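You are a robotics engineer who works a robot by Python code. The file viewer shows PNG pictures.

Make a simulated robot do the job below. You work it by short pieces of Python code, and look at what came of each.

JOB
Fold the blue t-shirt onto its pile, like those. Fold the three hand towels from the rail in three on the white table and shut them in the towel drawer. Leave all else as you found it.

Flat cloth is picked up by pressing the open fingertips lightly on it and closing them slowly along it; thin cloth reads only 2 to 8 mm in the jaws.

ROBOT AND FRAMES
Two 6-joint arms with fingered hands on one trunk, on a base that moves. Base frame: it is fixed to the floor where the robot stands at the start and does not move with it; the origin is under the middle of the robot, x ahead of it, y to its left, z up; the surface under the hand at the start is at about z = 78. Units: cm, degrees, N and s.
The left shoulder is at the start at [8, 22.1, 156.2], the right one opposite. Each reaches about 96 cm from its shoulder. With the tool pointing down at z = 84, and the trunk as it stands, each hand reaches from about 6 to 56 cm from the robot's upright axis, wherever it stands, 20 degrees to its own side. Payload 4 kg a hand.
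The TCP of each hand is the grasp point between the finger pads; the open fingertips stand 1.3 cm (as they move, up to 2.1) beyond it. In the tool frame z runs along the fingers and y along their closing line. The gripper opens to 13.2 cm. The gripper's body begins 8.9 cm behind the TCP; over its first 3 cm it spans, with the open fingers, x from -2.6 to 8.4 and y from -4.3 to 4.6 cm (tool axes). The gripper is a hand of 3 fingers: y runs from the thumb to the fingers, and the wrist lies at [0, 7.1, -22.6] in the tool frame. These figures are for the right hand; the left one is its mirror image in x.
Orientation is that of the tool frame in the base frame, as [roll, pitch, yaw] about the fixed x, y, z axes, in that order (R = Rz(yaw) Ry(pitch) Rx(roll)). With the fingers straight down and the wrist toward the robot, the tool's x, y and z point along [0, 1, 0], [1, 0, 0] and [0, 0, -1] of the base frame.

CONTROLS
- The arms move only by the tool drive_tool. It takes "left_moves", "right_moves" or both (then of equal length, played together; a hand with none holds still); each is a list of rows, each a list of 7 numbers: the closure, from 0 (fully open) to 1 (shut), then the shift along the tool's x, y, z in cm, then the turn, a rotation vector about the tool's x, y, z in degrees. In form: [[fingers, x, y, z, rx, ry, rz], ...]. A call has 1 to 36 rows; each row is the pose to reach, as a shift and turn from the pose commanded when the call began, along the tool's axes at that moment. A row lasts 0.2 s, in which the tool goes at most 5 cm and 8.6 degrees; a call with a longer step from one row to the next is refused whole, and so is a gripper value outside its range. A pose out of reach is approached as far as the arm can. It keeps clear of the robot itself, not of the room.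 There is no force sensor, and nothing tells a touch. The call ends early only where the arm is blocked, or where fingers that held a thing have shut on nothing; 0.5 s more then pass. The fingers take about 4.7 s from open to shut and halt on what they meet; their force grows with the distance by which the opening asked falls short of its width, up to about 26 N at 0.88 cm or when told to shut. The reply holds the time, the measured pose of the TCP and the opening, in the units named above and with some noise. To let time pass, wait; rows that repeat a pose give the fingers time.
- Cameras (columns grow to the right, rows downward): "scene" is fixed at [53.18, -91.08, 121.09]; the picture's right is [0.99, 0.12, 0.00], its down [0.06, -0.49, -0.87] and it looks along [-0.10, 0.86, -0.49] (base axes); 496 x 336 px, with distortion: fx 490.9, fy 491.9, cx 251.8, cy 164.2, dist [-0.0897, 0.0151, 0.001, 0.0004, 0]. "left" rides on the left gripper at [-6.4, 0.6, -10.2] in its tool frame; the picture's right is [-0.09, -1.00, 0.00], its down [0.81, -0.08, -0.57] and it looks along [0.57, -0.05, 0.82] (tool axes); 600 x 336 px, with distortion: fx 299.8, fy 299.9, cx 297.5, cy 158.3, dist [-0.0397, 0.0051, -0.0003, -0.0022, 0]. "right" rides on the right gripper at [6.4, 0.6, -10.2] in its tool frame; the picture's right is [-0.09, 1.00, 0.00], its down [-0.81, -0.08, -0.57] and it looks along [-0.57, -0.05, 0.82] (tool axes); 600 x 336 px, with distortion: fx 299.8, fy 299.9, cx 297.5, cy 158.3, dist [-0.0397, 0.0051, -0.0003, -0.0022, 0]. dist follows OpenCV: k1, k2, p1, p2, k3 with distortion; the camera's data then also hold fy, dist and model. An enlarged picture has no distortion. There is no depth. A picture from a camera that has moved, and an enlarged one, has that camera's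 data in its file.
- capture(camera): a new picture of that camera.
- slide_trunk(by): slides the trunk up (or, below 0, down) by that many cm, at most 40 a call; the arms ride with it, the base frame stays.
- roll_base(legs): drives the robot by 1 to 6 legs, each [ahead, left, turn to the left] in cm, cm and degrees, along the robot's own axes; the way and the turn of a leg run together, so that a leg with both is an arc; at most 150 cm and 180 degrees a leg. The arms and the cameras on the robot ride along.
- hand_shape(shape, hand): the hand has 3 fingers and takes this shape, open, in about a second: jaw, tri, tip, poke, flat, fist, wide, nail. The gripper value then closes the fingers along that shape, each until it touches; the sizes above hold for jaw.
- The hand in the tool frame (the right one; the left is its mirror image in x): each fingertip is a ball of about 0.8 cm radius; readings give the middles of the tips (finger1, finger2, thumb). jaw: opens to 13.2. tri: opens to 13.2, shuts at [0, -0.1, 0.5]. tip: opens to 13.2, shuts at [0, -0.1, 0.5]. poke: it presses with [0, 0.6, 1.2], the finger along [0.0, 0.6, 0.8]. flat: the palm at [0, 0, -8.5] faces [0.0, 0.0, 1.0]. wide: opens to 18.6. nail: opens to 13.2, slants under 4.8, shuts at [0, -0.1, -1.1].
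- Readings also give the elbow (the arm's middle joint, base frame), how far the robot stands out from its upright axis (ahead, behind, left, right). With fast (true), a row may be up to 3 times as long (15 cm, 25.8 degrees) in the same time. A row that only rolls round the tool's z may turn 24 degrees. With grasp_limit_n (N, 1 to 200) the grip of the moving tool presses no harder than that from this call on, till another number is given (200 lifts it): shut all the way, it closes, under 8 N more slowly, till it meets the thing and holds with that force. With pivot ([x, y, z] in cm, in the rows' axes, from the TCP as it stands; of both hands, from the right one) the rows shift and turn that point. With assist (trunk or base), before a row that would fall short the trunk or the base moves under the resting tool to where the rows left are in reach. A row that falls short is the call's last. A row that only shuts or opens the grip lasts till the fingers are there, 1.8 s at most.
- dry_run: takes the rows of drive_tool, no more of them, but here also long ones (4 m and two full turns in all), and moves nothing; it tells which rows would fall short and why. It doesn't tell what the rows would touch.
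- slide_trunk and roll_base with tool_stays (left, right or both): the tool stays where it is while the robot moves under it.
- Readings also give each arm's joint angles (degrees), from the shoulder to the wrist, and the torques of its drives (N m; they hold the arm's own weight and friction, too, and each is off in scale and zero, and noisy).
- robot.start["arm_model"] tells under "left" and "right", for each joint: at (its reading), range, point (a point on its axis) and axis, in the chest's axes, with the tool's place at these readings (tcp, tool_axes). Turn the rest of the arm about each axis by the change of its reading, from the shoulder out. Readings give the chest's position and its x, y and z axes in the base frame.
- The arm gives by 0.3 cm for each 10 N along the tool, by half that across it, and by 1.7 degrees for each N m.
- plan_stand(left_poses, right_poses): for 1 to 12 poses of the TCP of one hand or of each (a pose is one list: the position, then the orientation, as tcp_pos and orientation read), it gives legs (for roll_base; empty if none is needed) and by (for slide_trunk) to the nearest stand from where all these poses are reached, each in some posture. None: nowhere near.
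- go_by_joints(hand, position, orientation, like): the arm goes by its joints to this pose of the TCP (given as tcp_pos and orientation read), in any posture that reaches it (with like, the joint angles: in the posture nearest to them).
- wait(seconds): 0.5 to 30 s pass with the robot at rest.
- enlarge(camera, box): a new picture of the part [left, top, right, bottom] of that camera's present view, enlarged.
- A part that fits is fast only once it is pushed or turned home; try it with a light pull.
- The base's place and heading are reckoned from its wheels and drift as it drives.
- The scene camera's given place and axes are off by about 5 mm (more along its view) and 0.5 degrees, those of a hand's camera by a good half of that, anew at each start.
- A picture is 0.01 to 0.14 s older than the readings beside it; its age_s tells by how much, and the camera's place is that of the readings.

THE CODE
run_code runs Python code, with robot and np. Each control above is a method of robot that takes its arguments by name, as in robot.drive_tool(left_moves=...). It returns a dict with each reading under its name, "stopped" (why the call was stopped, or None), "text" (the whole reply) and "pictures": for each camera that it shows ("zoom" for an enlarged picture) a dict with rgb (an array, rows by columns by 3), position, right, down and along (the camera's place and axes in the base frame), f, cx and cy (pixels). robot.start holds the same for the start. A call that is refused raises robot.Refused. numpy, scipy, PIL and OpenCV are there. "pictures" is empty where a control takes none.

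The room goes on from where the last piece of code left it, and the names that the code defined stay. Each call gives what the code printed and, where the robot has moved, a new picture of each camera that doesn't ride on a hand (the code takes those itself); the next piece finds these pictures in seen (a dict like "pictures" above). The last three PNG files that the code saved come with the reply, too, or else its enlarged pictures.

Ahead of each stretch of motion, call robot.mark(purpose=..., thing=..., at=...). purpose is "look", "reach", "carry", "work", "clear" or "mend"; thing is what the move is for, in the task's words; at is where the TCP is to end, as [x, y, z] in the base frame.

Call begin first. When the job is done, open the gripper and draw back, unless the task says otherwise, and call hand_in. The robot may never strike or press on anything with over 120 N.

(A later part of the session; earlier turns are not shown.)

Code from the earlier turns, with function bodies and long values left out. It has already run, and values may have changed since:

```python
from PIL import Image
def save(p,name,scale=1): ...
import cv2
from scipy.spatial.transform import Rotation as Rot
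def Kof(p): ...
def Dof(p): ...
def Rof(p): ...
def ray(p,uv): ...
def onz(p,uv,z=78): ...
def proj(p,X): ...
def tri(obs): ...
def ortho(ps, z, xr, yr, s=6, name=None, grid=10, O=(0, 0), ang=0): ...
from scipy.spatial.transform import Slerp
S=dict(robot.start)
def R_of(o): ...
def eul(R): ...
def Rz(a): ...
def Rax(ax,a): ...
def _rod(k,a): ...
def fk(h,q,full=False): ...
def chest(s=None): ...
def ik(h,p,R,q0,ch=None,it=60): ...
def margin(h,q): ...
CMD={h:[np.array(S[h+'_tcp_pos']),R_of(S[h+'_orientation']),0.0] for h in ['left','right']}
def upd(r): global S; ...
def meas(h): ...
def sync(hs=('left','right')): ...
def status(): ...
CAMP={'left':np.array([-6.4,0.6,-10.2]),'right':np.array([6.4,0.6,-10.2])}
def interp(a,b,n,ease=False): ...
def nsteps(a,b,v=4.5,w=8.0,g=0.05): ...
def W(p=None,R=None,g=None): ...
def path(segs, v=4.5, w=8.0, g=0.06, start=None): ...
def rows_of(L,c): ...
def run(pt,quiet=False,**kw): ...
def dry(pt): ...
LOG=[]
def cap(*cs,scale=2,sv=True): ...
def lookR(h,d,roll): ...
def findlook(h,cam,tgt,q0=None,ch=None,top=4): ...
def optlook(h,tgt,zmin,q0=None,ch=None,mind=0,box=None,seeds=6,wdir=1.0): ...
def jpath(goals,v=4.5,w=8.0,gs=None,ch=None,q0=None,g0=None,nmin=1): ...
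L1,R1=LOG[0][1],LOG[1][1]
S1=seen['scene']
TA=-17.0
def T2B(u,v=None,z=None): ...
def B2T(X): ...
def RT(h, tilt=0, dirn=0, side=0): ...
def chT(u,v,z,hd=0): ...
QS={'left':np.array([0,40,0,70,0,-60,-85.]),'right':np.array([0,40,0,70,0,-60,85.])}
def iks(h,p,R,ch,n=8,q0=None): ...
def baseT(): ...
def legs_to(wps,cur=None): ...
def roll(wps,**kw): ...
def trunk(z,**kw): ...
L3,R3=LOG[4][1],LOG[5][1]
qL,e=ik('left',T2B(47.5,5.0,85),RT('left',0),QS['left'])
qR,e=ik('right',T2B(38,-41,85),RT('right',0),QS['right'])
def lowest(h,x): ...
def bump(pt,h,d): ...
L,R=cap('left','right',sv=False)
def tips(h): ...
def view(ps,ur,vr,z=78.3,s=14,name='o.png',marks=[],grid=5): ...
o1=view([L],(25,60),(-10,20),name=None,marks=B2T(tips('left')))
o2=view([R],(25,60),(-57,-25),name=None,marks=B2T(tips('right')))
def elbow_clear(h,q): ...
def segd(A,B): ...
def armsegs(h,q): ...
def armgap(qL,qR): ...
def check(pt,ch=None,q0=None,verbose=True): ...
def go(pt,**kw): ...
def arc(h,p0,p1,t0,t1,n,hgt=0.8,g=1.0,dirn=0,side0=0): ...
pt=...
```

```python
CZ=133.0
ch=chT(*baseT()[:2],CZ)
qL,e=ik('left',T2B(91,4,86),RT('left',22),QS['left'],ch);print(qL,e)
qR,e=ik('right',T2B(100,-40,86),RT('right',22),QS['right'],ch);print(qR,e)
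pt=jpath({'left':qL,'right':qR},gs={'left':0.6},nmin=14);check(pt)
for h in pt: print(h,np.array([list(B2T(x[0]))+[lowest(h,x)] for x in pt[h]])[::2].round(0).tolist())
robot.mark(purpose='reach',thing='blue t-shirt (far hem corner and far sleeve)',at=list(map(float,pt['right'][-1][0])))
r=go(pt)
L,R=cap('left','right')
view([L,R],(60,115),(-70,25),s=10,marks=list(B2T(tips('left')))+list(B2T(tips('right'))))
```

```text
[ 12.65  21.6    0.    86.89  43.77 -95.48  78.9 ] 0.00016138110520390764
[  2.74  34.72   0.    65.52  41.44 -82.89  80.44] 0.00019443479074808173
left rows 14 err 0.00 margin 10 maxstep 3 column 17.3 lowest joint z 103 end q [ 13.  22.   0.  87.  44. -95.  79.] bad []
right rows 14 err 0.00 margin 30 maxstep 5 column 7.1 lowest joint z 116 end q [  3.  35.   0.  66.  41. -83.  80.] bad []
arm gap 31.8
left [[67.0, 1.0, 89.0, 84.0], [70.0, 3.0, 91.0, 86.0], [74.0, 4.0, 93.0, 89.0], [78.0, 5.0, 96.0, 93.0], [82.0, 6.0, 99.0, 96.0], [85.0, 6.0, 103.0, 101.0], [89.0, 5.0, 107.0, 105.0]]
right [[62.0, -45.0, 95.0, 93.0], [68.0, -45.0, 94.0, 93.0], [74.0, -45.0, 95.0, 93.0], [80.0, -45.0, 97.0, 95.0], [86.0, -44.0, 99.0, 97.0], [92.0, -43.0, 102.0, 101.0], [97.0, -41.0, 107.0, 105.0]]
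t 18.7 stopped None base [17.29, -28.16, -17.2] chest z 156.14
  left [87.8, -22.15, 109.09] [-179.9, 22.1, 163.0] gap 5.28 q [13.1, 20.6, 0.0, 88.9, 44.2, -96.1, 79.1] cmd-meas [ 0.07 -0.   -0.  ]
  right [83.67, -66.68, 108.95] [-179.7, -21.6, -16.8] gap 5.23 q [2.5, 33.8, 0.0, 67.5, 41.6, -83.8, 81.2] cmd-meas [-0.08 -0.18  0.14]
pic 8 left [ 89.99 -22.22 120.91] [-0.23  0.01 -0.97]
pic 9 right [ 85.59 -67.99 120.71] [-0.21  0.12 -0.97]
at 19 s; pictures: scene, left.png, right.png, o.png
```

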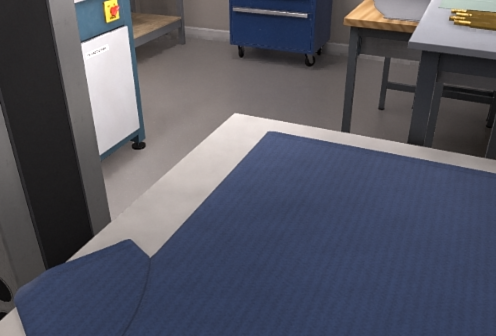

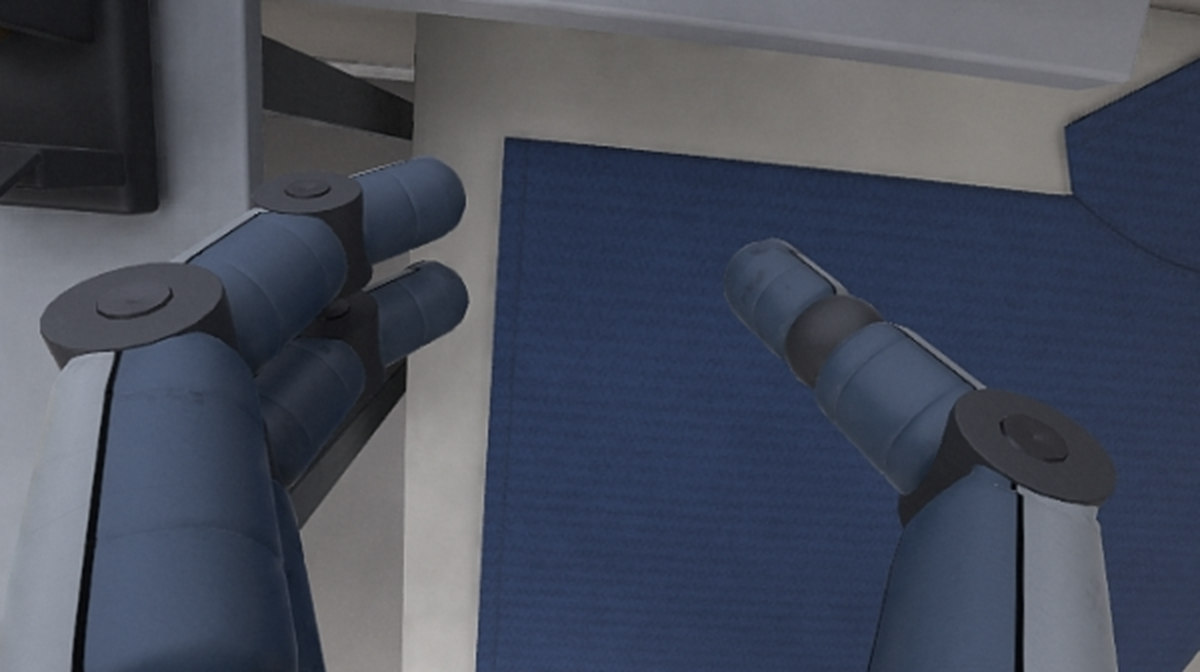

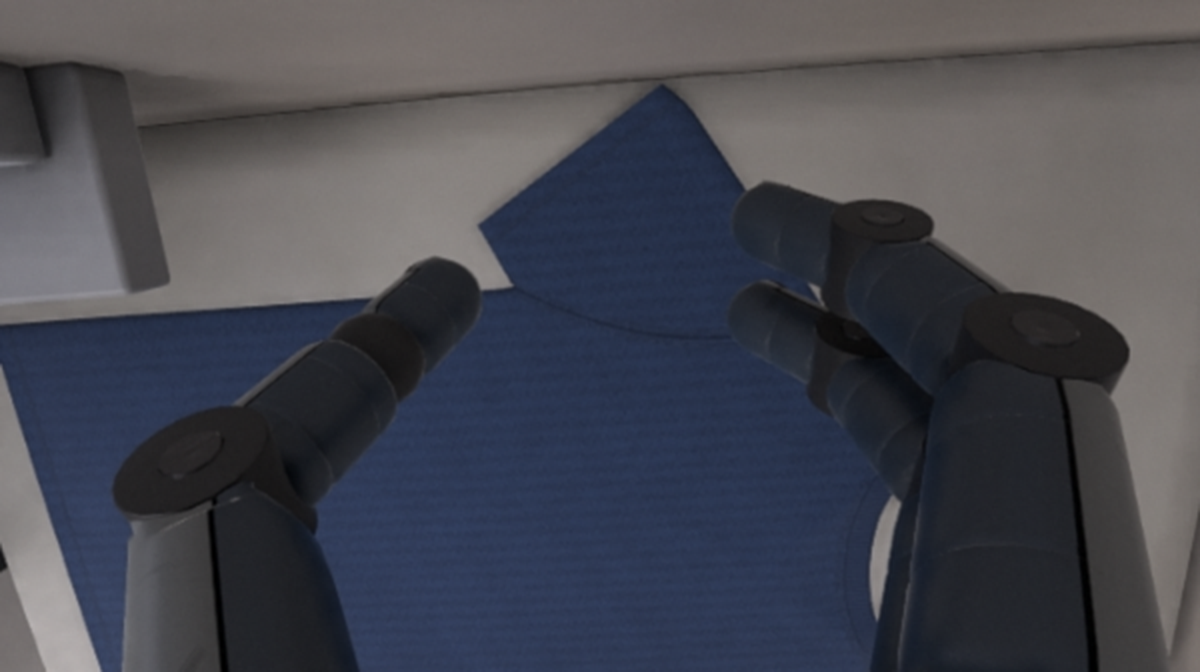

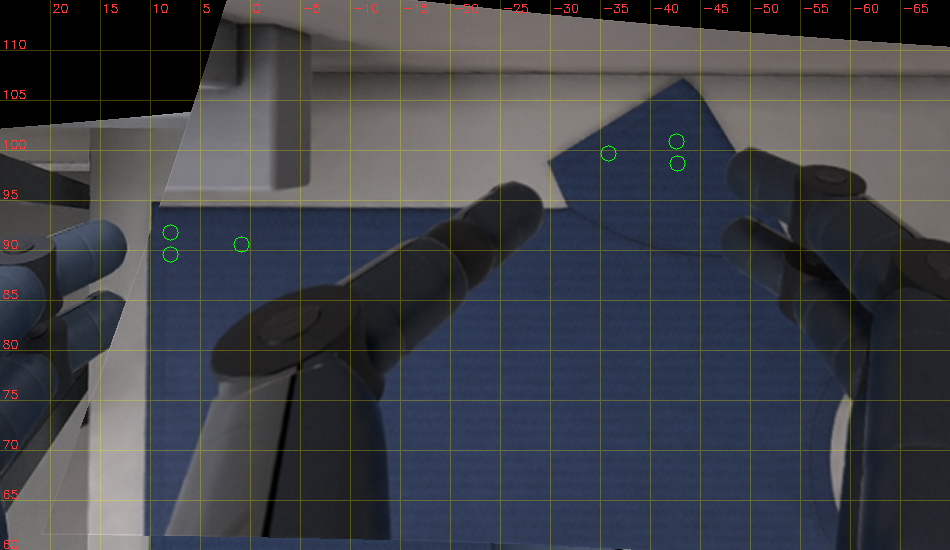

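```python
L4,R4=LOG[8][1],LOG[9][1]
def triT(obs):
    X,e=tri(obs);return B2T(X),np.round(e,2)
print('sill top corner',triT([(L4,[562,39]),(R4,[63,146]),(L1,[137,5])]))
print('sill low corner',triT([(L4,[540,44]),(R4,[85,142]),(L1,[143,18])]))
print('sill2',triT([(L4,[565,41]),(R4,[63,146])]),triT([(L4,[540,44]),(R4,[85,142])]))
print('armpit',triT([(L4,[535.5,97]),(R4,[256.5,143.5])]),'low',triT([(L4,[532.5,63]),(R4,[239.5,112.5])]))
print('hem',B2T(onz(L4,[[252.5,68.5]],78.3)),'tip',B2T(onz(R4,[[331,42]],78.3)))
for z in (80,85,90,95): print(z,'bench edge',B2T(onz(L4,[[124,10],[123,100]],z)).round(1).tolist(),'scene',B2T(onz(S1,[[408,43],[409,50],[495,53]],z)).round(1).tolist())
```

```text
sill top corner (array([ 98.71, -17.79,  96.03]), array([0.14, 0.32, 0.28]))
sill low corner (array([ 98.61, -17.87,  93.49]), array([0.09, 0.35, 0.26]))
sill2 (array([ 98.53, -17.96,  96.02]), array([0.09, 0.09])) (array([ 98.51, -17.97,  93.39]), array([0.21, 0.21]))
armpit (array([ 94.49, -31.74,  78.42]), array([0.26, 0.26])) low (array([ 99.11, -29.87,  78.58]), array([0.27, 0.27]))
hem [[94.81  9.8  78.3 ]] tip [[107.16 -43.3   78.3 ]]
80 bench edge [[100.5, 26.0, 80.0], [89.3, 26.5, 80.0]] scene [[61.6, 84.6, 80.0], [63.0, 76.9, 80.0], [87.2, 85.8, 80.0]]
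85 bench edge [[99.5, 23.4, 85.0], [89.7, 23.9, 85.0]] scene [[63.6, 65.6, 85.0], [64.8, 58.8, 85.0], [86.0, 66.7, 85.0]]
90 bench edge [[98.6, 20.9, 90.0], [90.1, 21.2, 90.0]] scene [[65.5, 46.6, 90.0], [66.5, 40.7, 90.0], [84.8, 47.5, 90.0]]
95 bench edge [[97.6, 18.3, 95.0], [90.5, 18.6, 95.0]] scene [[67.4, 27.6, 95.0], [68.3, 22.7, 95.0], [83.6, 28.4, 95.0]]
at 19 s; pictures: none, as the robot has not moved
```

```python
def tipsT(g):
    y=7.45-6.62*g
    return np.array([[1.17,y,0.5],[-1.17,y,0.5],[0,-y-0.03,0.37]])
def pinch(h,g,anchor,ztip,tilt,dirn=0,mode='mid',maxroll=12,base=None):
    # pose with thumb and the lower finger level; anchor (u,v) is the thumb, the fingers or the middle; ztip: centre of the lowest tip
    tp=tipsT(g);best=None
    for s in np.arange(-maxroll,maxroll+0.01,0.1):
        R=RT(h,tilt,dirn,s) if base is None else base@Rax([1,0,0],s)
        z=(tp@R.T)[:,2];e=abs(z[2]-min(z[:2]))
        if best is None or e<best[0]:best=(e,R)
    R=best[1];w=tp@R.T
    a={'thumb':w[2],'fingers':w[:2].mean(0),'mid':(w[2]+w[:2].mean(0))/2}[mode]
    p=T2B(anchor[0],anchor[1],0)-a;p[2]=ztip-w[:,2].min()
    return [p,R,g]
robot.mark(purpose='reach',thing='blue t-shirt (far hem corner and far sleeve)',at=list(map(float,T2B(102.5,-41.7,80))))
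trunk(CZ)
AL=(92.9,1.4);AR=(102.7,-41.7)
pt=path([{'left':pinch('left',0.6,AL,79.7,28,mode='thumb'),'right':pinch('right',0.6,AR,79.7,30),'n':5}]);check(pt)
r=go(pt)
def feel():
    for h in ['left','right']:
        print(h,'tips',B2T(tips(h)).round(2).tolist(),'cmd-meas z %.2f'%(CMD[h][0][2]-meas(h)[0][2]),'tq',S[h+'_joint torques'],'ft',S[h+'_fingertips'],'gap',S[h+'_finger_gap'])
feel()
L,R=cap('left','right')
```

```text
t 22.1 stopped None base [17.29, -28.16, -17.2] chest z 133.02
  left [87.84, -22.14, 86.03] [-179.9, 22.2, 163.0] gap 5.28 q [13.1, 20.8, 0.0, 88.7, 44.2, -96.1, 79.0] cmd-meas [0. 0. 0.]
  right [83.65, -66.71, 85.9] [-179.7, -21.7, -16.9] gap 5.23 q [2.6, 33.9, 0.0, 67.5, 41.6, -83.7, 81.1] cmd-meas [0. 0. 0.]
left rows 5 err 0.00 margin 22 maxstep 3 column 17.3 lowest joint z 99 end q [ 10.  19.   0.  81.  39. -81.  71.] bad []
right rows 5 err 0.00 margin 35 maxstep 4 column 17.1 lowest joint z 100 end q [  2.  34.   0.  56.  38. -67.  71.] bad []
arm gap 32.2
t 24.4 stopped None base [17.29, -28.16, -17.2] chest z 133.01
  left [89.83, -22.39, 80.32] [174.1, 27.8, 163.1] gap 5.28 q [10.8, 18.2, 0.0, 82.2, 39.0, -81.9, 71.3] cmd-meas [ 0.09 -0.03  0.04]
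  right [85.82, -69.88, 80.35] [173.2, -29.9, -16.8] gap 5.23 q [2.1, 33.4, 0.0, 57.8, 37.6, -67.5, 71.2] cmd-meas [0.   0.07 0.02]
left tips [[93.55, 8.37, 80.79], [91.46, 8.38, 79.69], [92.79, 1.3, 79.58]] cmd-meas z 0.04 tq [0.8, 16.89, 1.22, 7.57, 0.54, 0.4, -0.42] ft [[-1.2, 3.49, 0.46], [1.16, 3.5, 0.46], [0.05, -3.62, 0.44]] gap 5.28
right tips [[103.58, -45.16, 80.86], [101.58, -45.26, 79.68], [102.91, -38.32, 79.7]] cmd-meas z 0.02 tq [-0.75, 18.87, -0.05, 7.87, 0.39, 0.23, 0.0] ft [[1.18, 3.39, 0.5], [-1.14, 3.48, 0.53], [0.04, -3.48, 0.36]] gap 5.23
pic 10 left [ 90.59 -23.14  92.29] [-0.11  0.07 -0.99]
pic 11 right [ 86.47 -69.47  92.3 ] [-0.1  -0.02 -0.99]
at 24 s; pictures: scene, left.png, right.png
```

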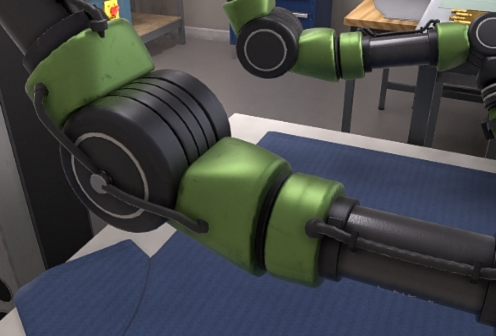

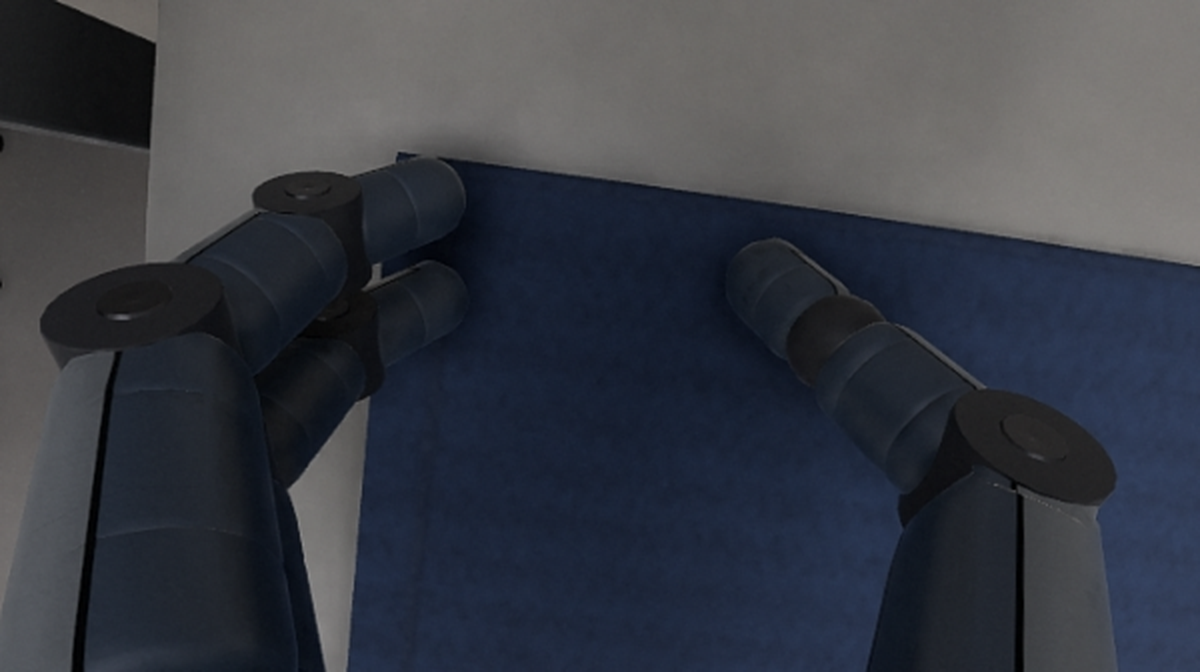

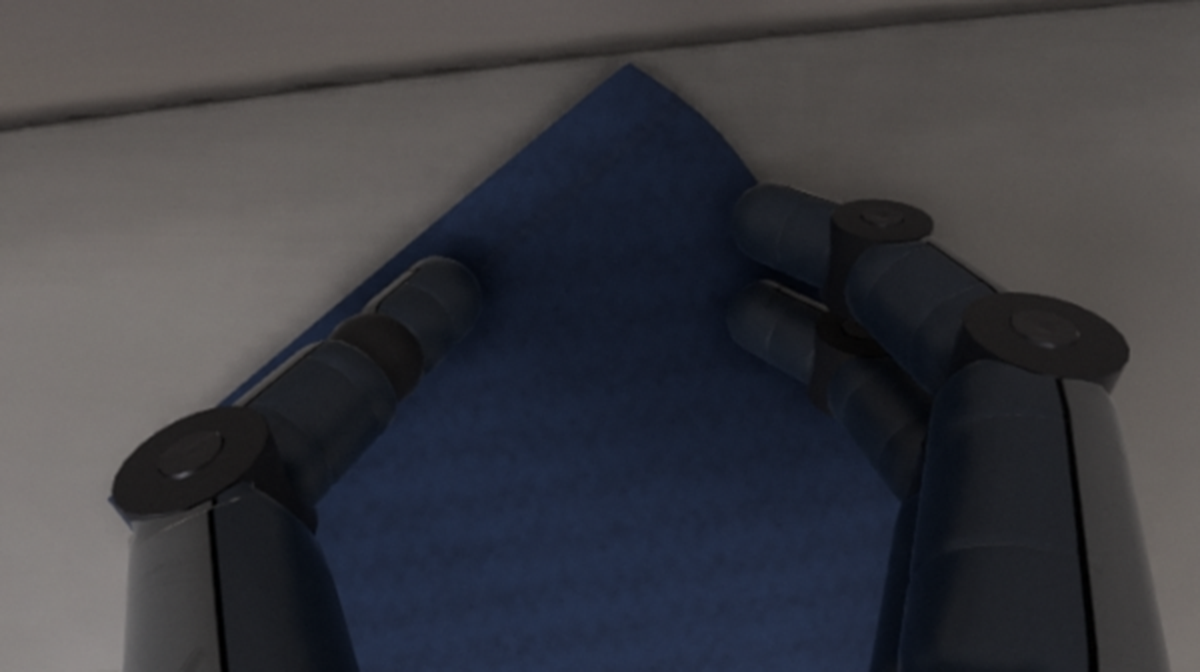

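```python
L5,R5=LOG[10][1],LOG[11][1]
print(triT([(L4,[252.5,68.5]),(L5,[199,75.5])]),triT([(R4,[331,42]),(R5,[315,32])]),triT([(R4,[239.5,112.5]),(R5,[54,249]),(L4,[532.5,63])]))
pt=path([{'left':pinch('left',0.6,AL,78.95,28,mode='thumb'),'right':pinch('right',0.6,AR,78.95,30),'n':3}])
r=run(pt,quiet=True);feel()
```

```text
(array([94.82,  9.78, 78.44]), array([0.01, 0.01])) (array([107.01, -43.2 ,  79.46]), array([0.01, 0.01])) (array([ 99.13, -29.92,  78.48]), array([0.28, 0.06, 0.26]))
left tips [[93.58, 8.32, 80.29], [91.5, 8.33, 79.18], [92.83, 1.24, 79.09]] cmd-meas z -0.21 tq [0.15, 14.67, 0.54, 4.85, 0.27, 0.08, -0.24] ft [[-1.2, 3.49, 0.46], [1.16, 3.5, 0.46], [0.05, -3.62, 0.44]] gap 5.28
right tips [[103.66, -45.11, 80.37], [101.66, -45.21, 79.2], [102.99, -38.27, 79.25]] cmd-meas z -0.26 tq [-0.38, 15.87, -0.11, 5.47, 0.09, 0.07, -0.04] ft [[1.18, 3.39, 0.5], [-1.14, 3.48, 0.53], [0.04, -3.48, 0.36]] gap 5.18
at 26 s; pictures: scene
```

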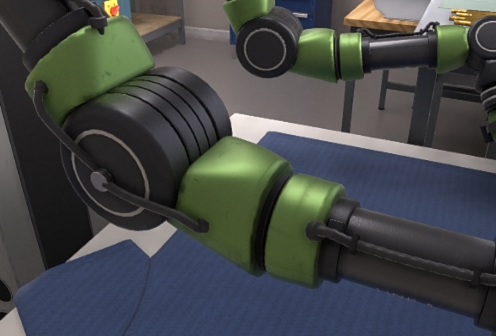

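```python
robot.mark(purpose='work',thing='blue t-shirt (pinch the far side)',at=list(map(float,T2B(102.5,-41.7,80))))
gs=np.r_[np.arange(0.628,0.99,0.028),1.0]
pt={'left':[pinch('left',g,AL,79.05,28,mode='thumb') for g in gs],'right':[pinch('right',g,AR,79.05,30) for g in gs]}
r=go(pt);feel()
L,R=cap('left','right')
```

```text
t 29.0 stopped None base [17.29, -28.16, -17.2] chest z 133.01
  left [89.18, -25.02, 79.85] [168.2, 27.8, 162.8] gap 0.65 q [5.0, 17.1, 0.0, 83.5, 31.4, -77.4, 77.0] cmd-meas [0.05 0.   0.03]
  right [85.86, -69.83, 79.87] [167.9, -30.1, -17.0] gap 0.7 q [-0.1, 32.9, 0.0, 58.1, 31.3, -64.3, 75.3] cmd-meas [-0.02  0.06  0.04]
left tips [[93.67, 2.51, 80.39], [91.65, 2.87, 79.16], [92.48, 1.86, 80.01]] cmd-meas z 0.03 tq [0.36, 16.78, 0.43, 7.1, 0.57, 0.44, -0.29] ft [[-1.2, 0.35, 0.1], [1.16, 0.67, 0.31], [0.03, -0.24, -0.25]] gap 0.65
right tips [[103.6, -41.91, 80.42], [101.56, -42.43, 79.13], [102.45, -41.36, 79.89]] cmd-meas z 0.04 tq [-0.77, 18.7, 0.19, 7.25, 0.38, 0.47, -0.03] ft [[1.21, 0.22, 0.11], [-1.21, 0.7, 0.31], [-0.06, -0.3, -0.12]] gap 0.7
pic 12 left [ 89.67 -26.79  91.74] [-0.09  0.15 -0.98]
pic 13 right [ 86.75 -68.55  91.75] [-0.12 -0.09 -0.99]
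at 29 s; pictures: scene, left.png, right.png
```

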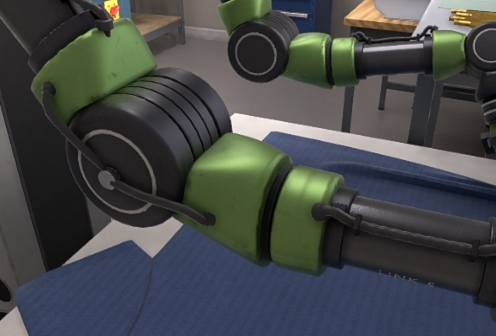

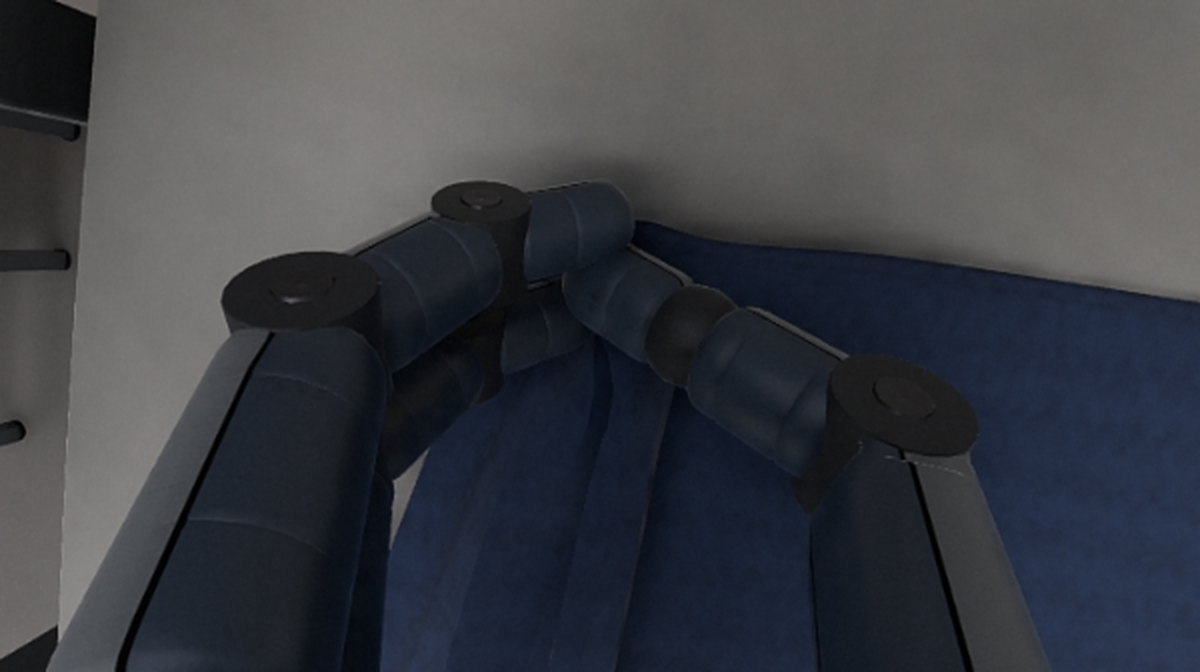

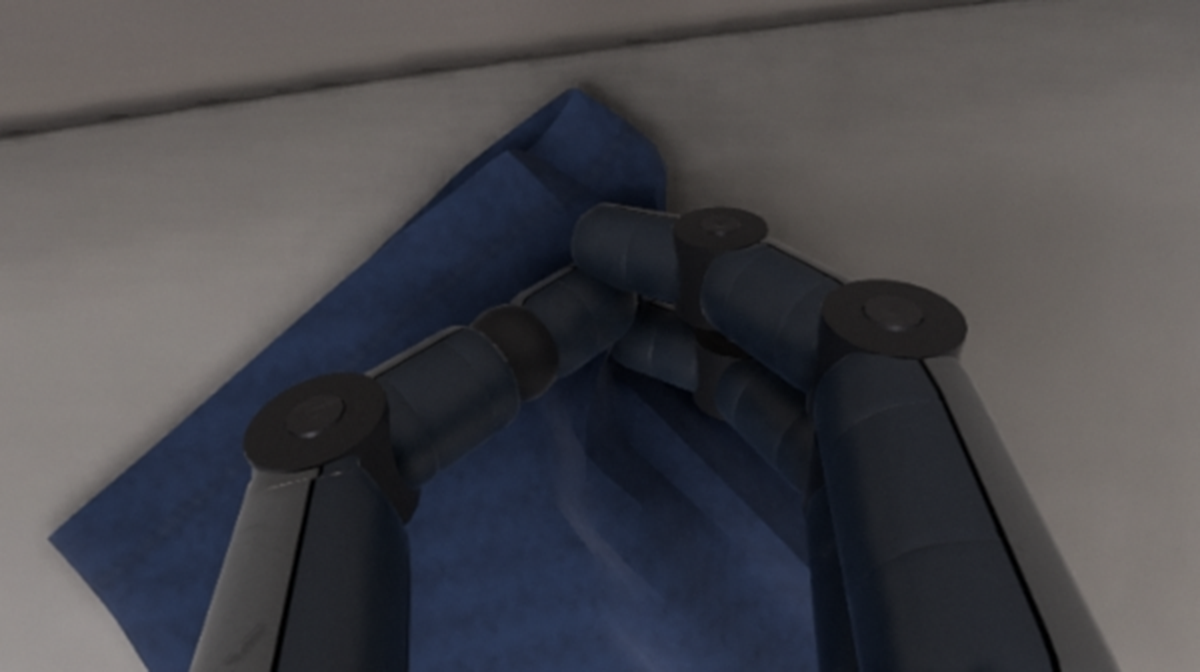

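```python
def arc2(a,p1,R1,n,hgt=0.85,g=None,rot_u=None):
    p0=a[0];p1=np.array(p1,float);r=np.linalg.norm((p1-p0)[:2])/2;sl=Slerp([0,1],Rot.from_matrix([a[1],R1]));L=[]
    for i in range(1,n+1):
        u=i/n;an=np.pi*u;p=p0+(p1-p0)*(1-np.cos(an))/2;p[2]+=hgt*r*np.sin(an)
        L.append([p,sl(u if rot_u is None else rot_u(u)).as_matrix(),a[2] if g is None else g])
    return L
FA={'left':arc2(CMD['left'],T2B(75.2,2.3,81.6),RT('left',65,0),24),'right':arc2(CMD['right'],T2B(65.3,-41.7,81.8),RT('right',62,-14),24)}
check(FA)
robot.mark(purpose='work',thing='blue t-shirt (fold the far side in)',at=list(map(float,FA['right'][-1][0])))
print(robot.dry_run(**{h+'_moves':rows_of(L,CMD[h]) for h,L in FA.items()})['text'])
r=go({h:L[:6] for h,L in FA.items()})
L,R=cap('left','right')
```

```text
left rows 24 err 0.01 margin 28 maxstep 4 column 8.0 lowest joint z 91 end q [ 22. -21.   0. 108.  70. -65.  22.] bad []
right rows 24 err 0.01 margin 9 maxstep 9 column 9.5 lowest joint z 92 end q [ -0. -40.   0. 120.  65. -30.  36.] bad []
arm gap 29.0
every row is in reach
left fingertips at the last pose, as now bent (base frame): [[73.2, -19.7, 82.6], [72.5, -19.1, 80.4], [72.3, -19.9, 81.7]]
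right fingertips at the last pose, as now bent (base frame): [[50.7, -59.5, 82.7], [49.7, -59.5, 80.5], [50.4, -58.7, 81.8]]
t 30.9 stopped None base [17.29, -28.16, -17.2] chest z 133.01
  left [86.82, -24.29, 85.32] [170.6, 37.0, 162.3] gap 0.62 q [7.1, 9.5, 0.0, 99.4, 35.9, -78.5, 74.2] cmd-meas [-0.03  0.04  0.05]
  right [80.67, -68.25, 91.3] [169.5, -37.8, -19.2] gap 0.53 q [0.0, 21.0, 0.0, 93.3, 28.9, -77.1, 85.0] cmd-meas [-0.04  0.06  0.06]
pic 14 left [ 85.53 -25.06  97.27] [ 0.06  0.07 -1.  ]
pic 15 right [ 79.97 -66.68 103.22] [ 0.01 -0.11 -0.99]
at 31 s; pictures: scene, left.png, right.png
```

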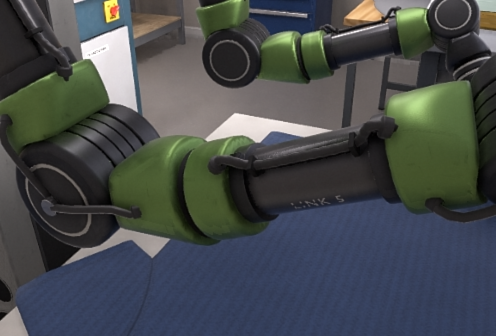

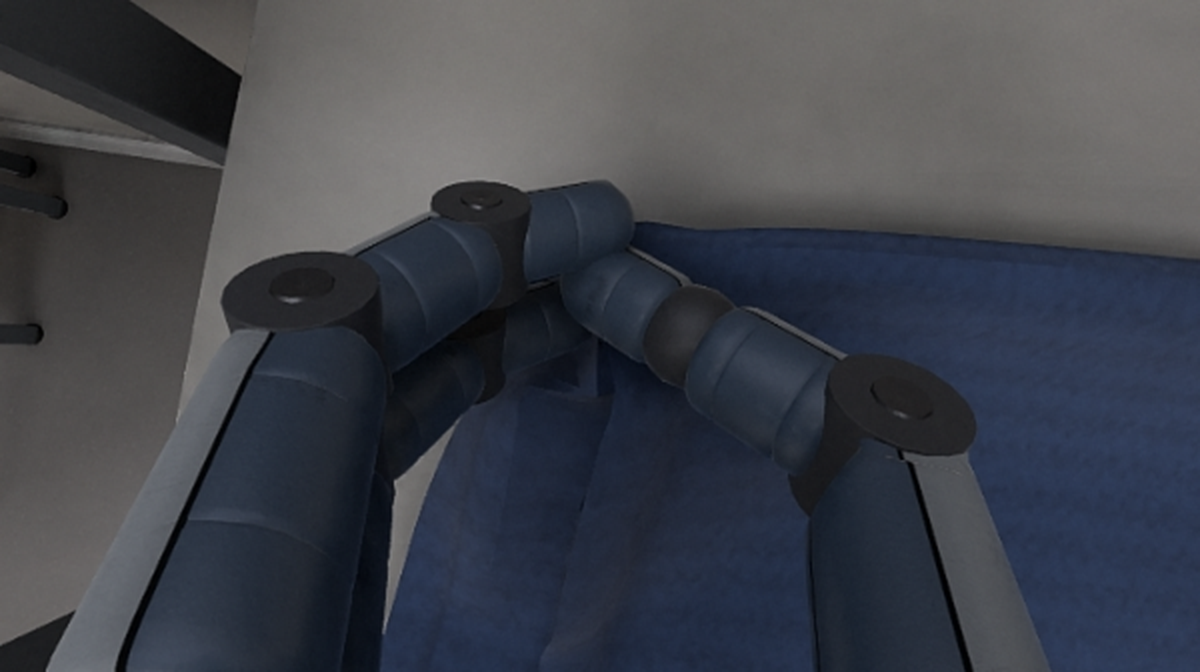

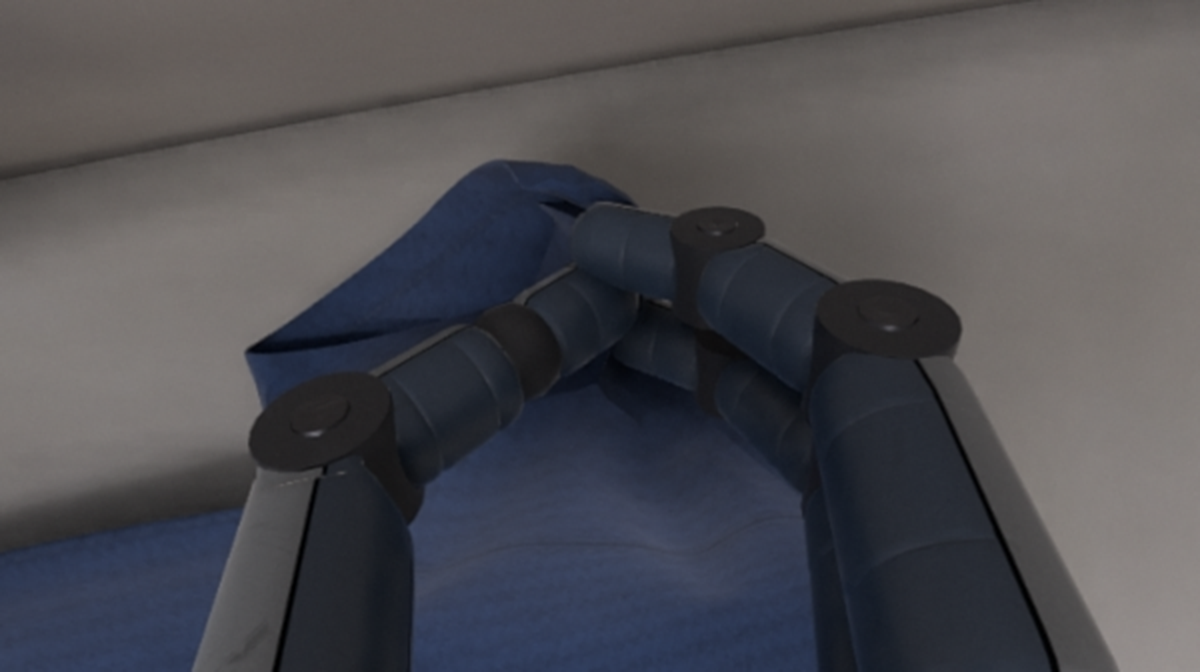

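```python
r=go({h:L[6:] for h,L in FA.items()})
L,R=cap('left','right')
```

```text
t 36.4 stopped None base [17.29, -28.16, -17.2] chest z 133.01
  left [72.58, -19.81, 81.62] [-179.8, 64.8, 163.4] gap 0.47 q [22.3, -21.2, 0.0, 108.4, 70.4, -65.5, 22.6] cmd-meas [ 0.01  0.02 -0.02]
  right [50.23, -59.04, 81.78] [179.6, -61.8, -30.7] gap 0.5 q [-1.1, -40.3, 0.0, 120.6, 63.5, -29.6, 37.6] cmd-meas [0.02 0.07 0.02]
pic 16 left [ 66.56 -17.39  91.74] [ 0.46 -0.2  -0.87]
pic 17 right [ 44.85 -56.51  92.17] [ 0.41 -0.19 -0.89]
at 36 s; pictures: scene, left.png, right.png
```

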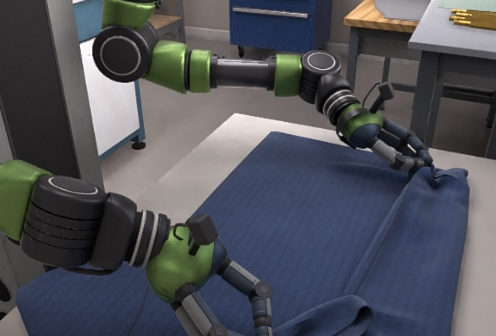

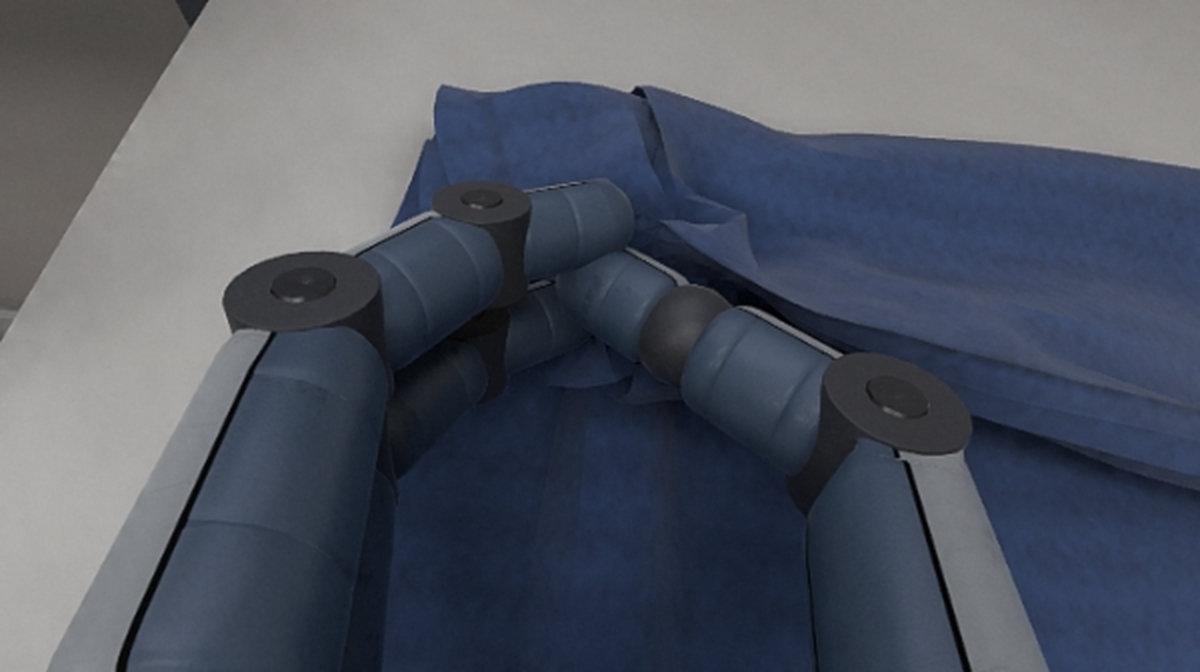

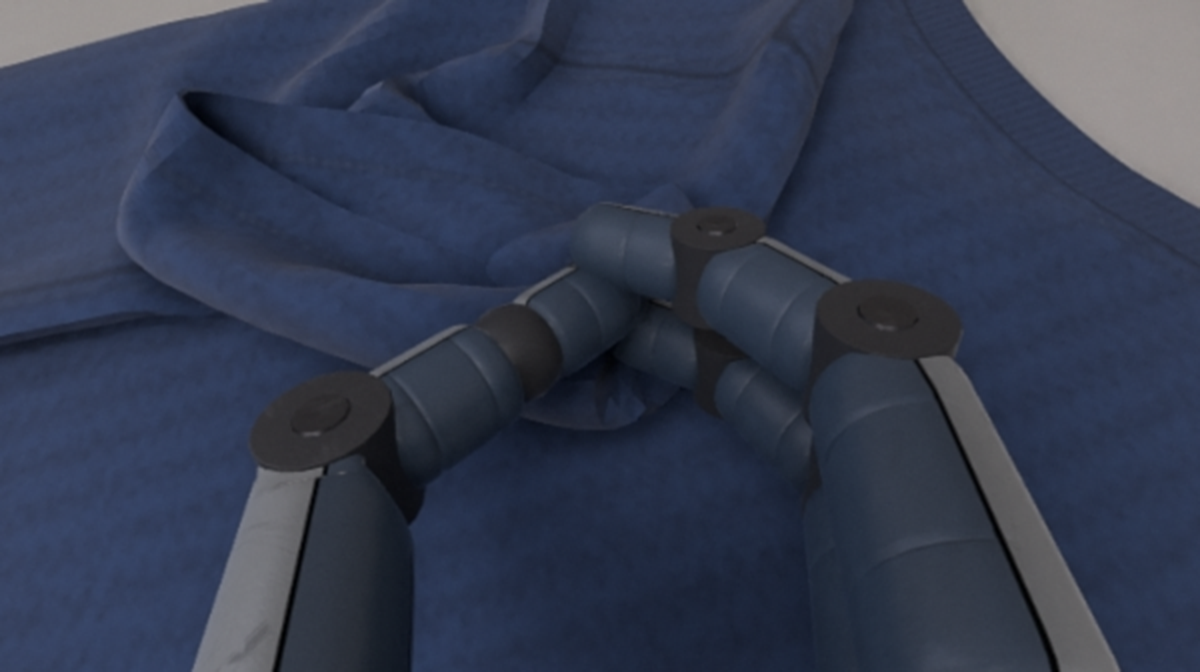

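```python
Sx=seen['scene']
o1=view([Sx],(35,100),(-65,20),z=79.2,s=9,name=None)
o2=view([L,R],(35,100),(-65,20),z=79.2,s=9,name=None)
Image.fromarray(np.hstack([o1,o2])).save('o.png')
z=robot.enlarge(camera='scene',box=[250,130,496,336])['pictures']['zoom'];save(z,'z1.png',2)
```

```text
at 36 s; pictures: o.png, z1.png
```

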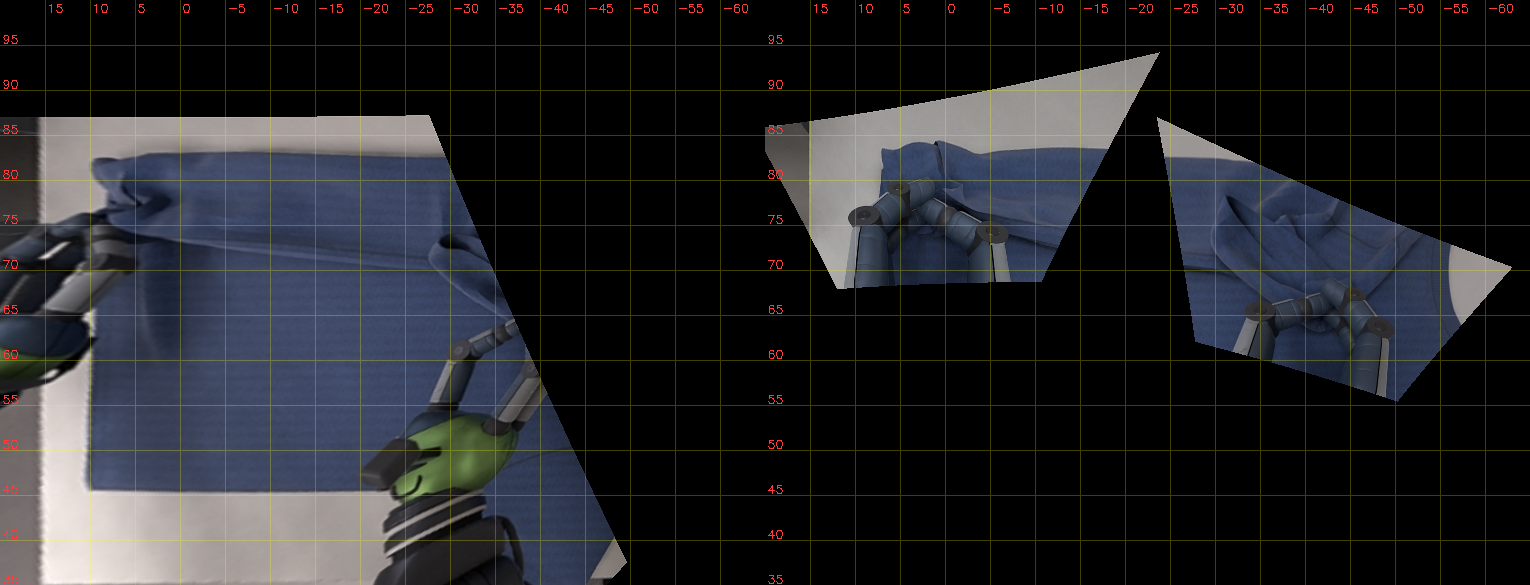

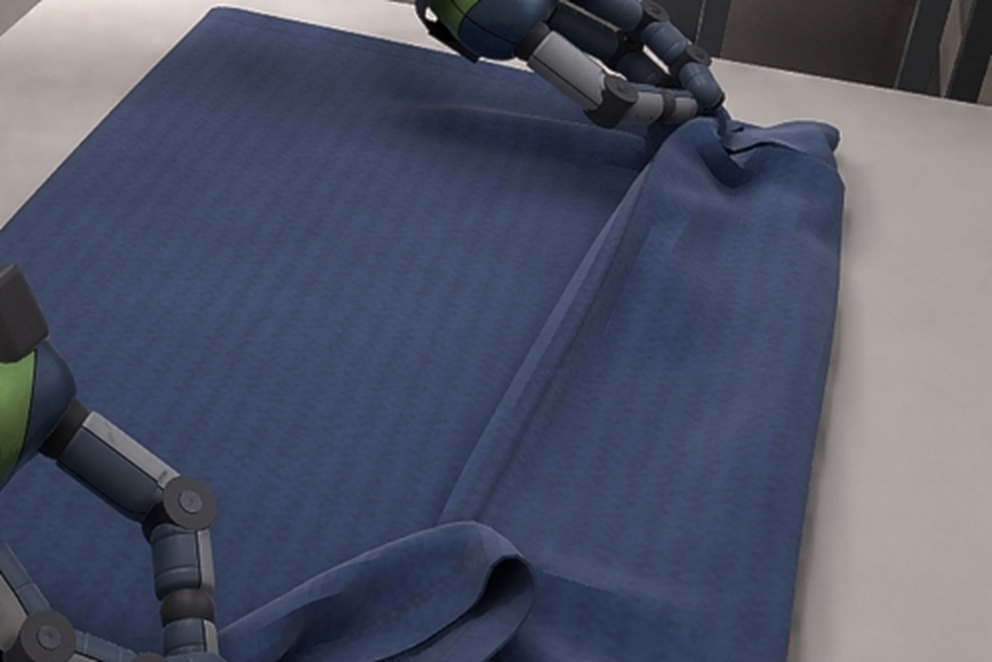

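```python
robot.mark(purpose='clear',thing='blue t-shirt',at=list(map(float,T2B(66,-41.7,95))))
pt=path([{'left':W(T2B(73.7,4.6,81.2),None,0.6),'right':W(T2B(63.3,-41.7,81.4),None,0.6),'n':10},
         {'left':W(T2B(71.5,4.6,84)),'right':W(T2B(62,-41.7,85),RT('right',55,-16)),'n':3},
         {'left':W(T2B(70,4.6,97),RT('left',35)),'right':W(T2B(66,-41.7,98),RT('right',35,-10))}]);check(pt)
r=go(pt)
L,R=cap('left','right',sv=False);Sx=cap('scene',sv=False)[0]
o1=view([Sx],(35,100),(-65,20),z=79.2,s=9,name=None)
o2=view([L,R],(35,100),(-65,20),z=79.2,s=9,name=None)
Image.fromarray(np.hstack([o1,o2])).save('o.png');save(L,'left.png',2);save(R,'right.png',2)
```

```text
left rows 17 err 0.01 margin 6 maxstep 16 column 5.2 lowest joint z 91 end q [  24.   -7.    0.  139.   54. -109.   82.] bad []
right rows 17 err 2.54 margin 0 maxstep 15 column 8.0 lowest joint z 92 end q [  8. -18.   0. 147.  39. -95.  96.] bad [15, 16]
arm gap 26.9
NOT RUN: left hand would fall short: row 13, 14, 15 (row 13: the arm would meet the robot's body; short by 1.2 cm and 0.0 degrees; another posture of the arm reaches the last pose; with assist the robot looks for a place from which the rows are in reach)
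right hand would fall short: row 16, 17 (row 16: joint 3 at its end (1 is at the shoulder); short by 1.6 cm and 2.0 degrees; the last pose is in reach with the trunk moved by 5.0 cm; with assist the robot looks for a place from which the rows are in reach)
left fingertips at the last pose, as now bent (base frame): [[69.4, -16.1, 97.5], [67.8, -15.2, 96.0], [68.2, -16.1, 97.2]]
right fingertips at the last pose, as now bent (base frame): [[51.8, -59.9, 98.5], [50.0, -59.5, 96.9], [51.0, -59.0, 98.0]]
pic 18 left [ 66.56 -17.39  91.74] [ 0.46 -0.2  -0.87]
pic 19 right [ 44.85 -56.51  92.17] [ 0.41 -0.19 -0.89]
pic 20 scene [ 53.18 -91.08 121.09] [-0.1   0.86 -0.49]
at 36 s; pictures: scene, o.png, left.png, right.png
```

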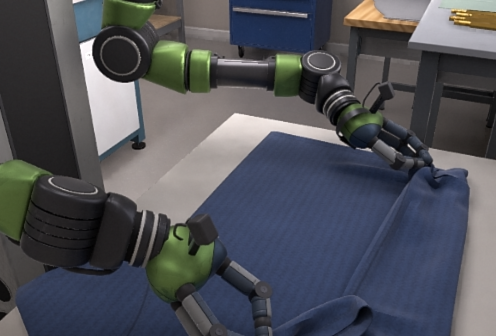

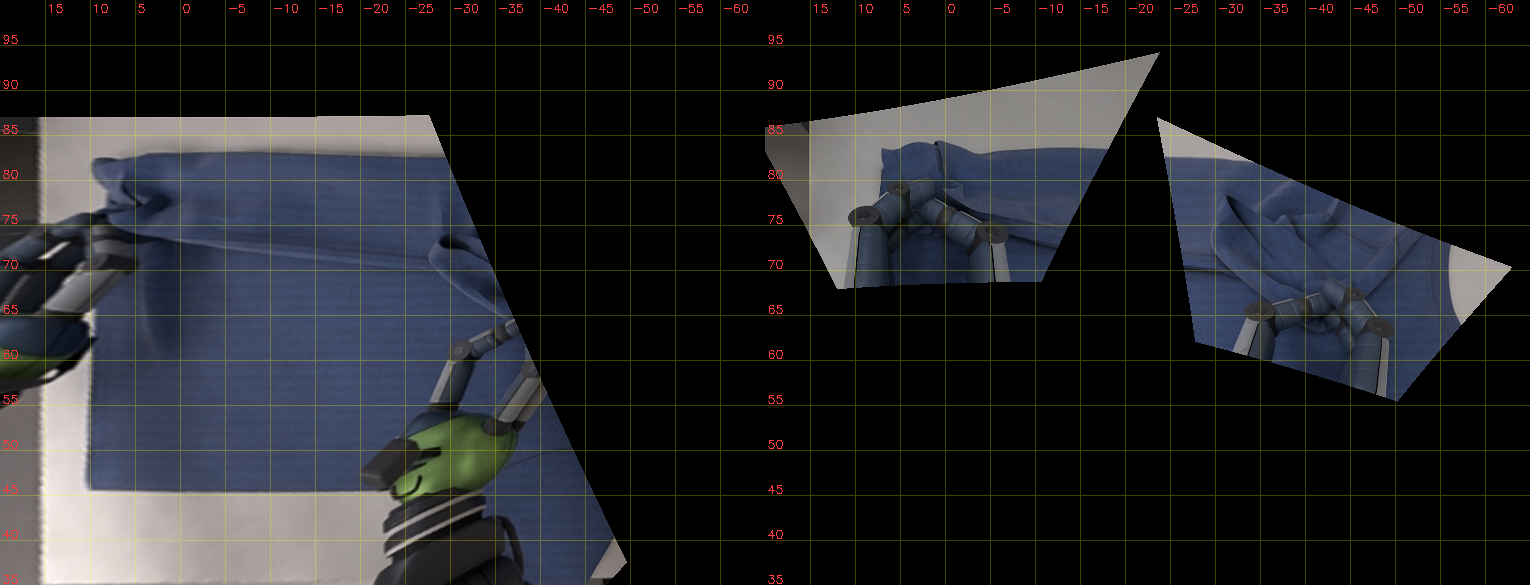

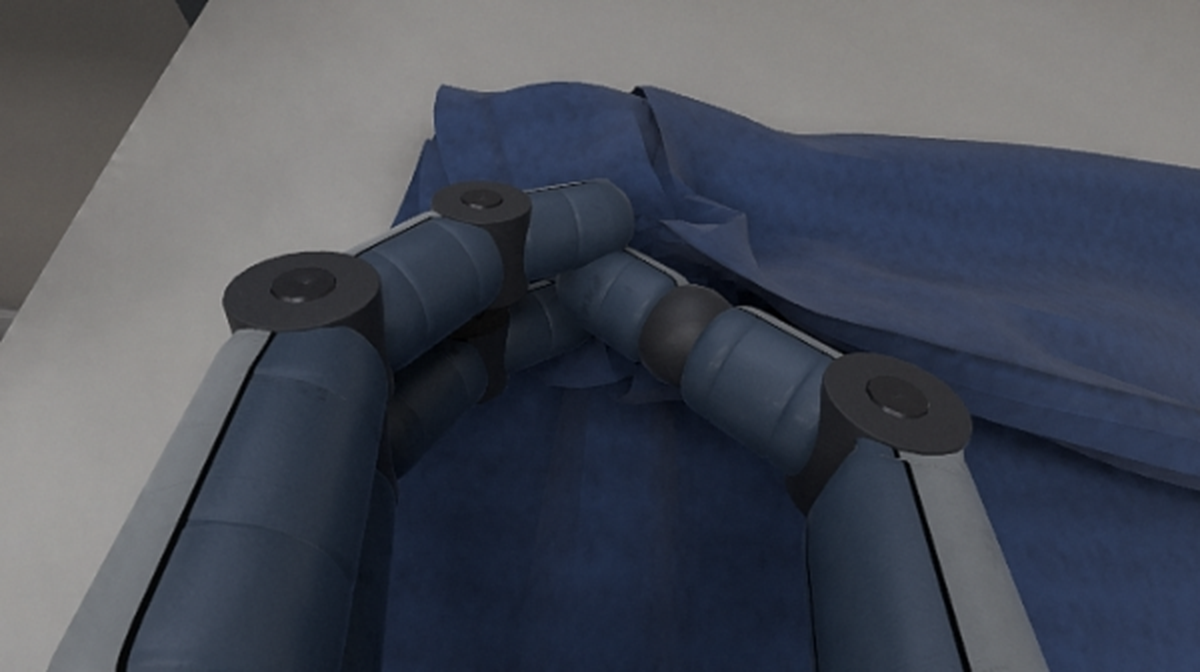

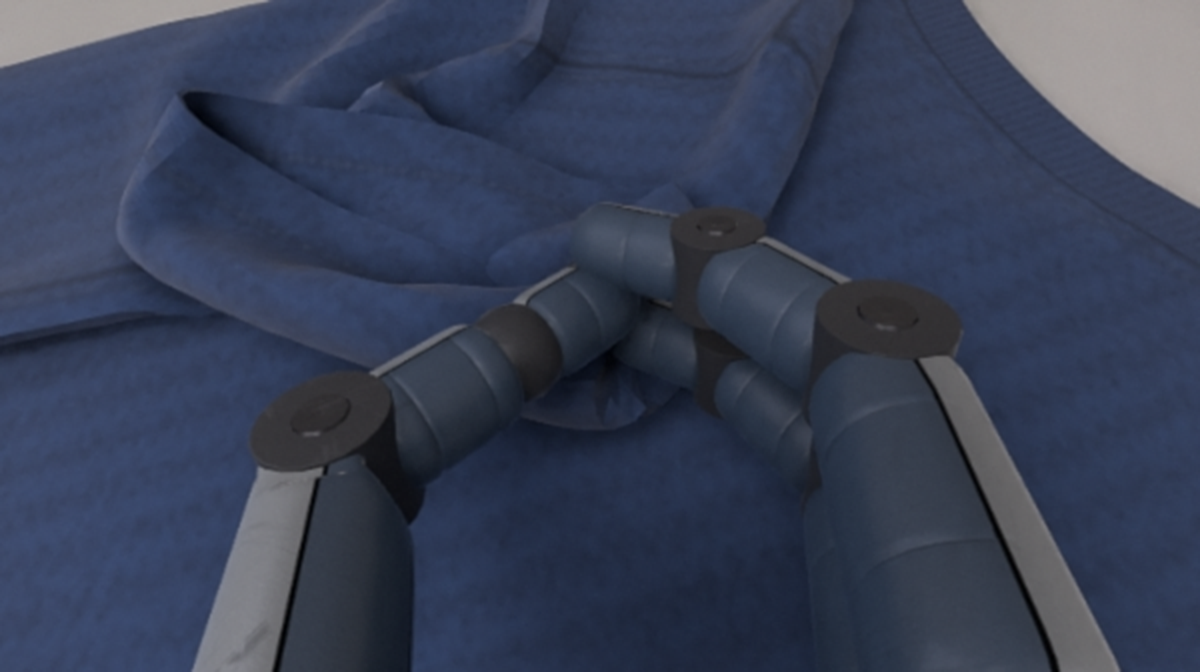

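```python
pt=path([{'left':W(T2B(73.7,4.6,81.2),RT('left',63,8),0.6),'right':W(T2B(63.3,-41.7,81.4),None,0.6),'n':10},
         {'left':W(T2B(72,4.6,85),RT('left',52,10)),'right':W(T2B(62.5,-41.7,85),RT('right',52,-14)),'n':3}]);check(pt)
r=go(pt)
if r is not None:
    trunk(148)
    L,R=cap('left','right',sv=False);Sx=cap('scene',sv=False)[0]
    o1=view([Sx],(35,100),(-65,20),z=79.2,s=9,name=None)
    o2=view([L,R],(35,100),(-65,20),z=79.2,s=9,name=None)
    Image.fromarray(np.hstack([o1,o2])).save('o.png');save(L,'left.png',2);save(R,'right.png',2)
```

```text
left rows 13 err 0.00 margin 24 maxstep 9 column 6.3 lowest joint z 91 end q [ 21. -24.   0. 123.  54. -67.  52.] bad []
right rows 13 err 0.01 margin 15 maxstep 11 column 8.6 lowest joint z 92 end q [  2. -43.   0. 132.  48. -44.  60.] bad []
arm gap 28.1
NOT RUN: left hand would fall short: row 9, 10, 11, 12, 13 (row 9: the arm would meet the robot's body; short by 0.5 cm and 1.0 degrees; the last pose is in reach with the trunk moved by -10.0 cm; with assist the robot looks for a place from which the rows are in reach)
left fingertips at the last pose, as now bent (base frame): [[71.1, -16.5, 85.8], [69.8, -15.9, 83.8], [70.0, -16.7, 85.1]]
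right fingertips at the last pose, as now bent (base frame): [[48.3, -58.8, 85.8], [46.9, -58.6, 83.7], [47.6, -58.0, 85.0]]
at 36 s; pictures: scene
```

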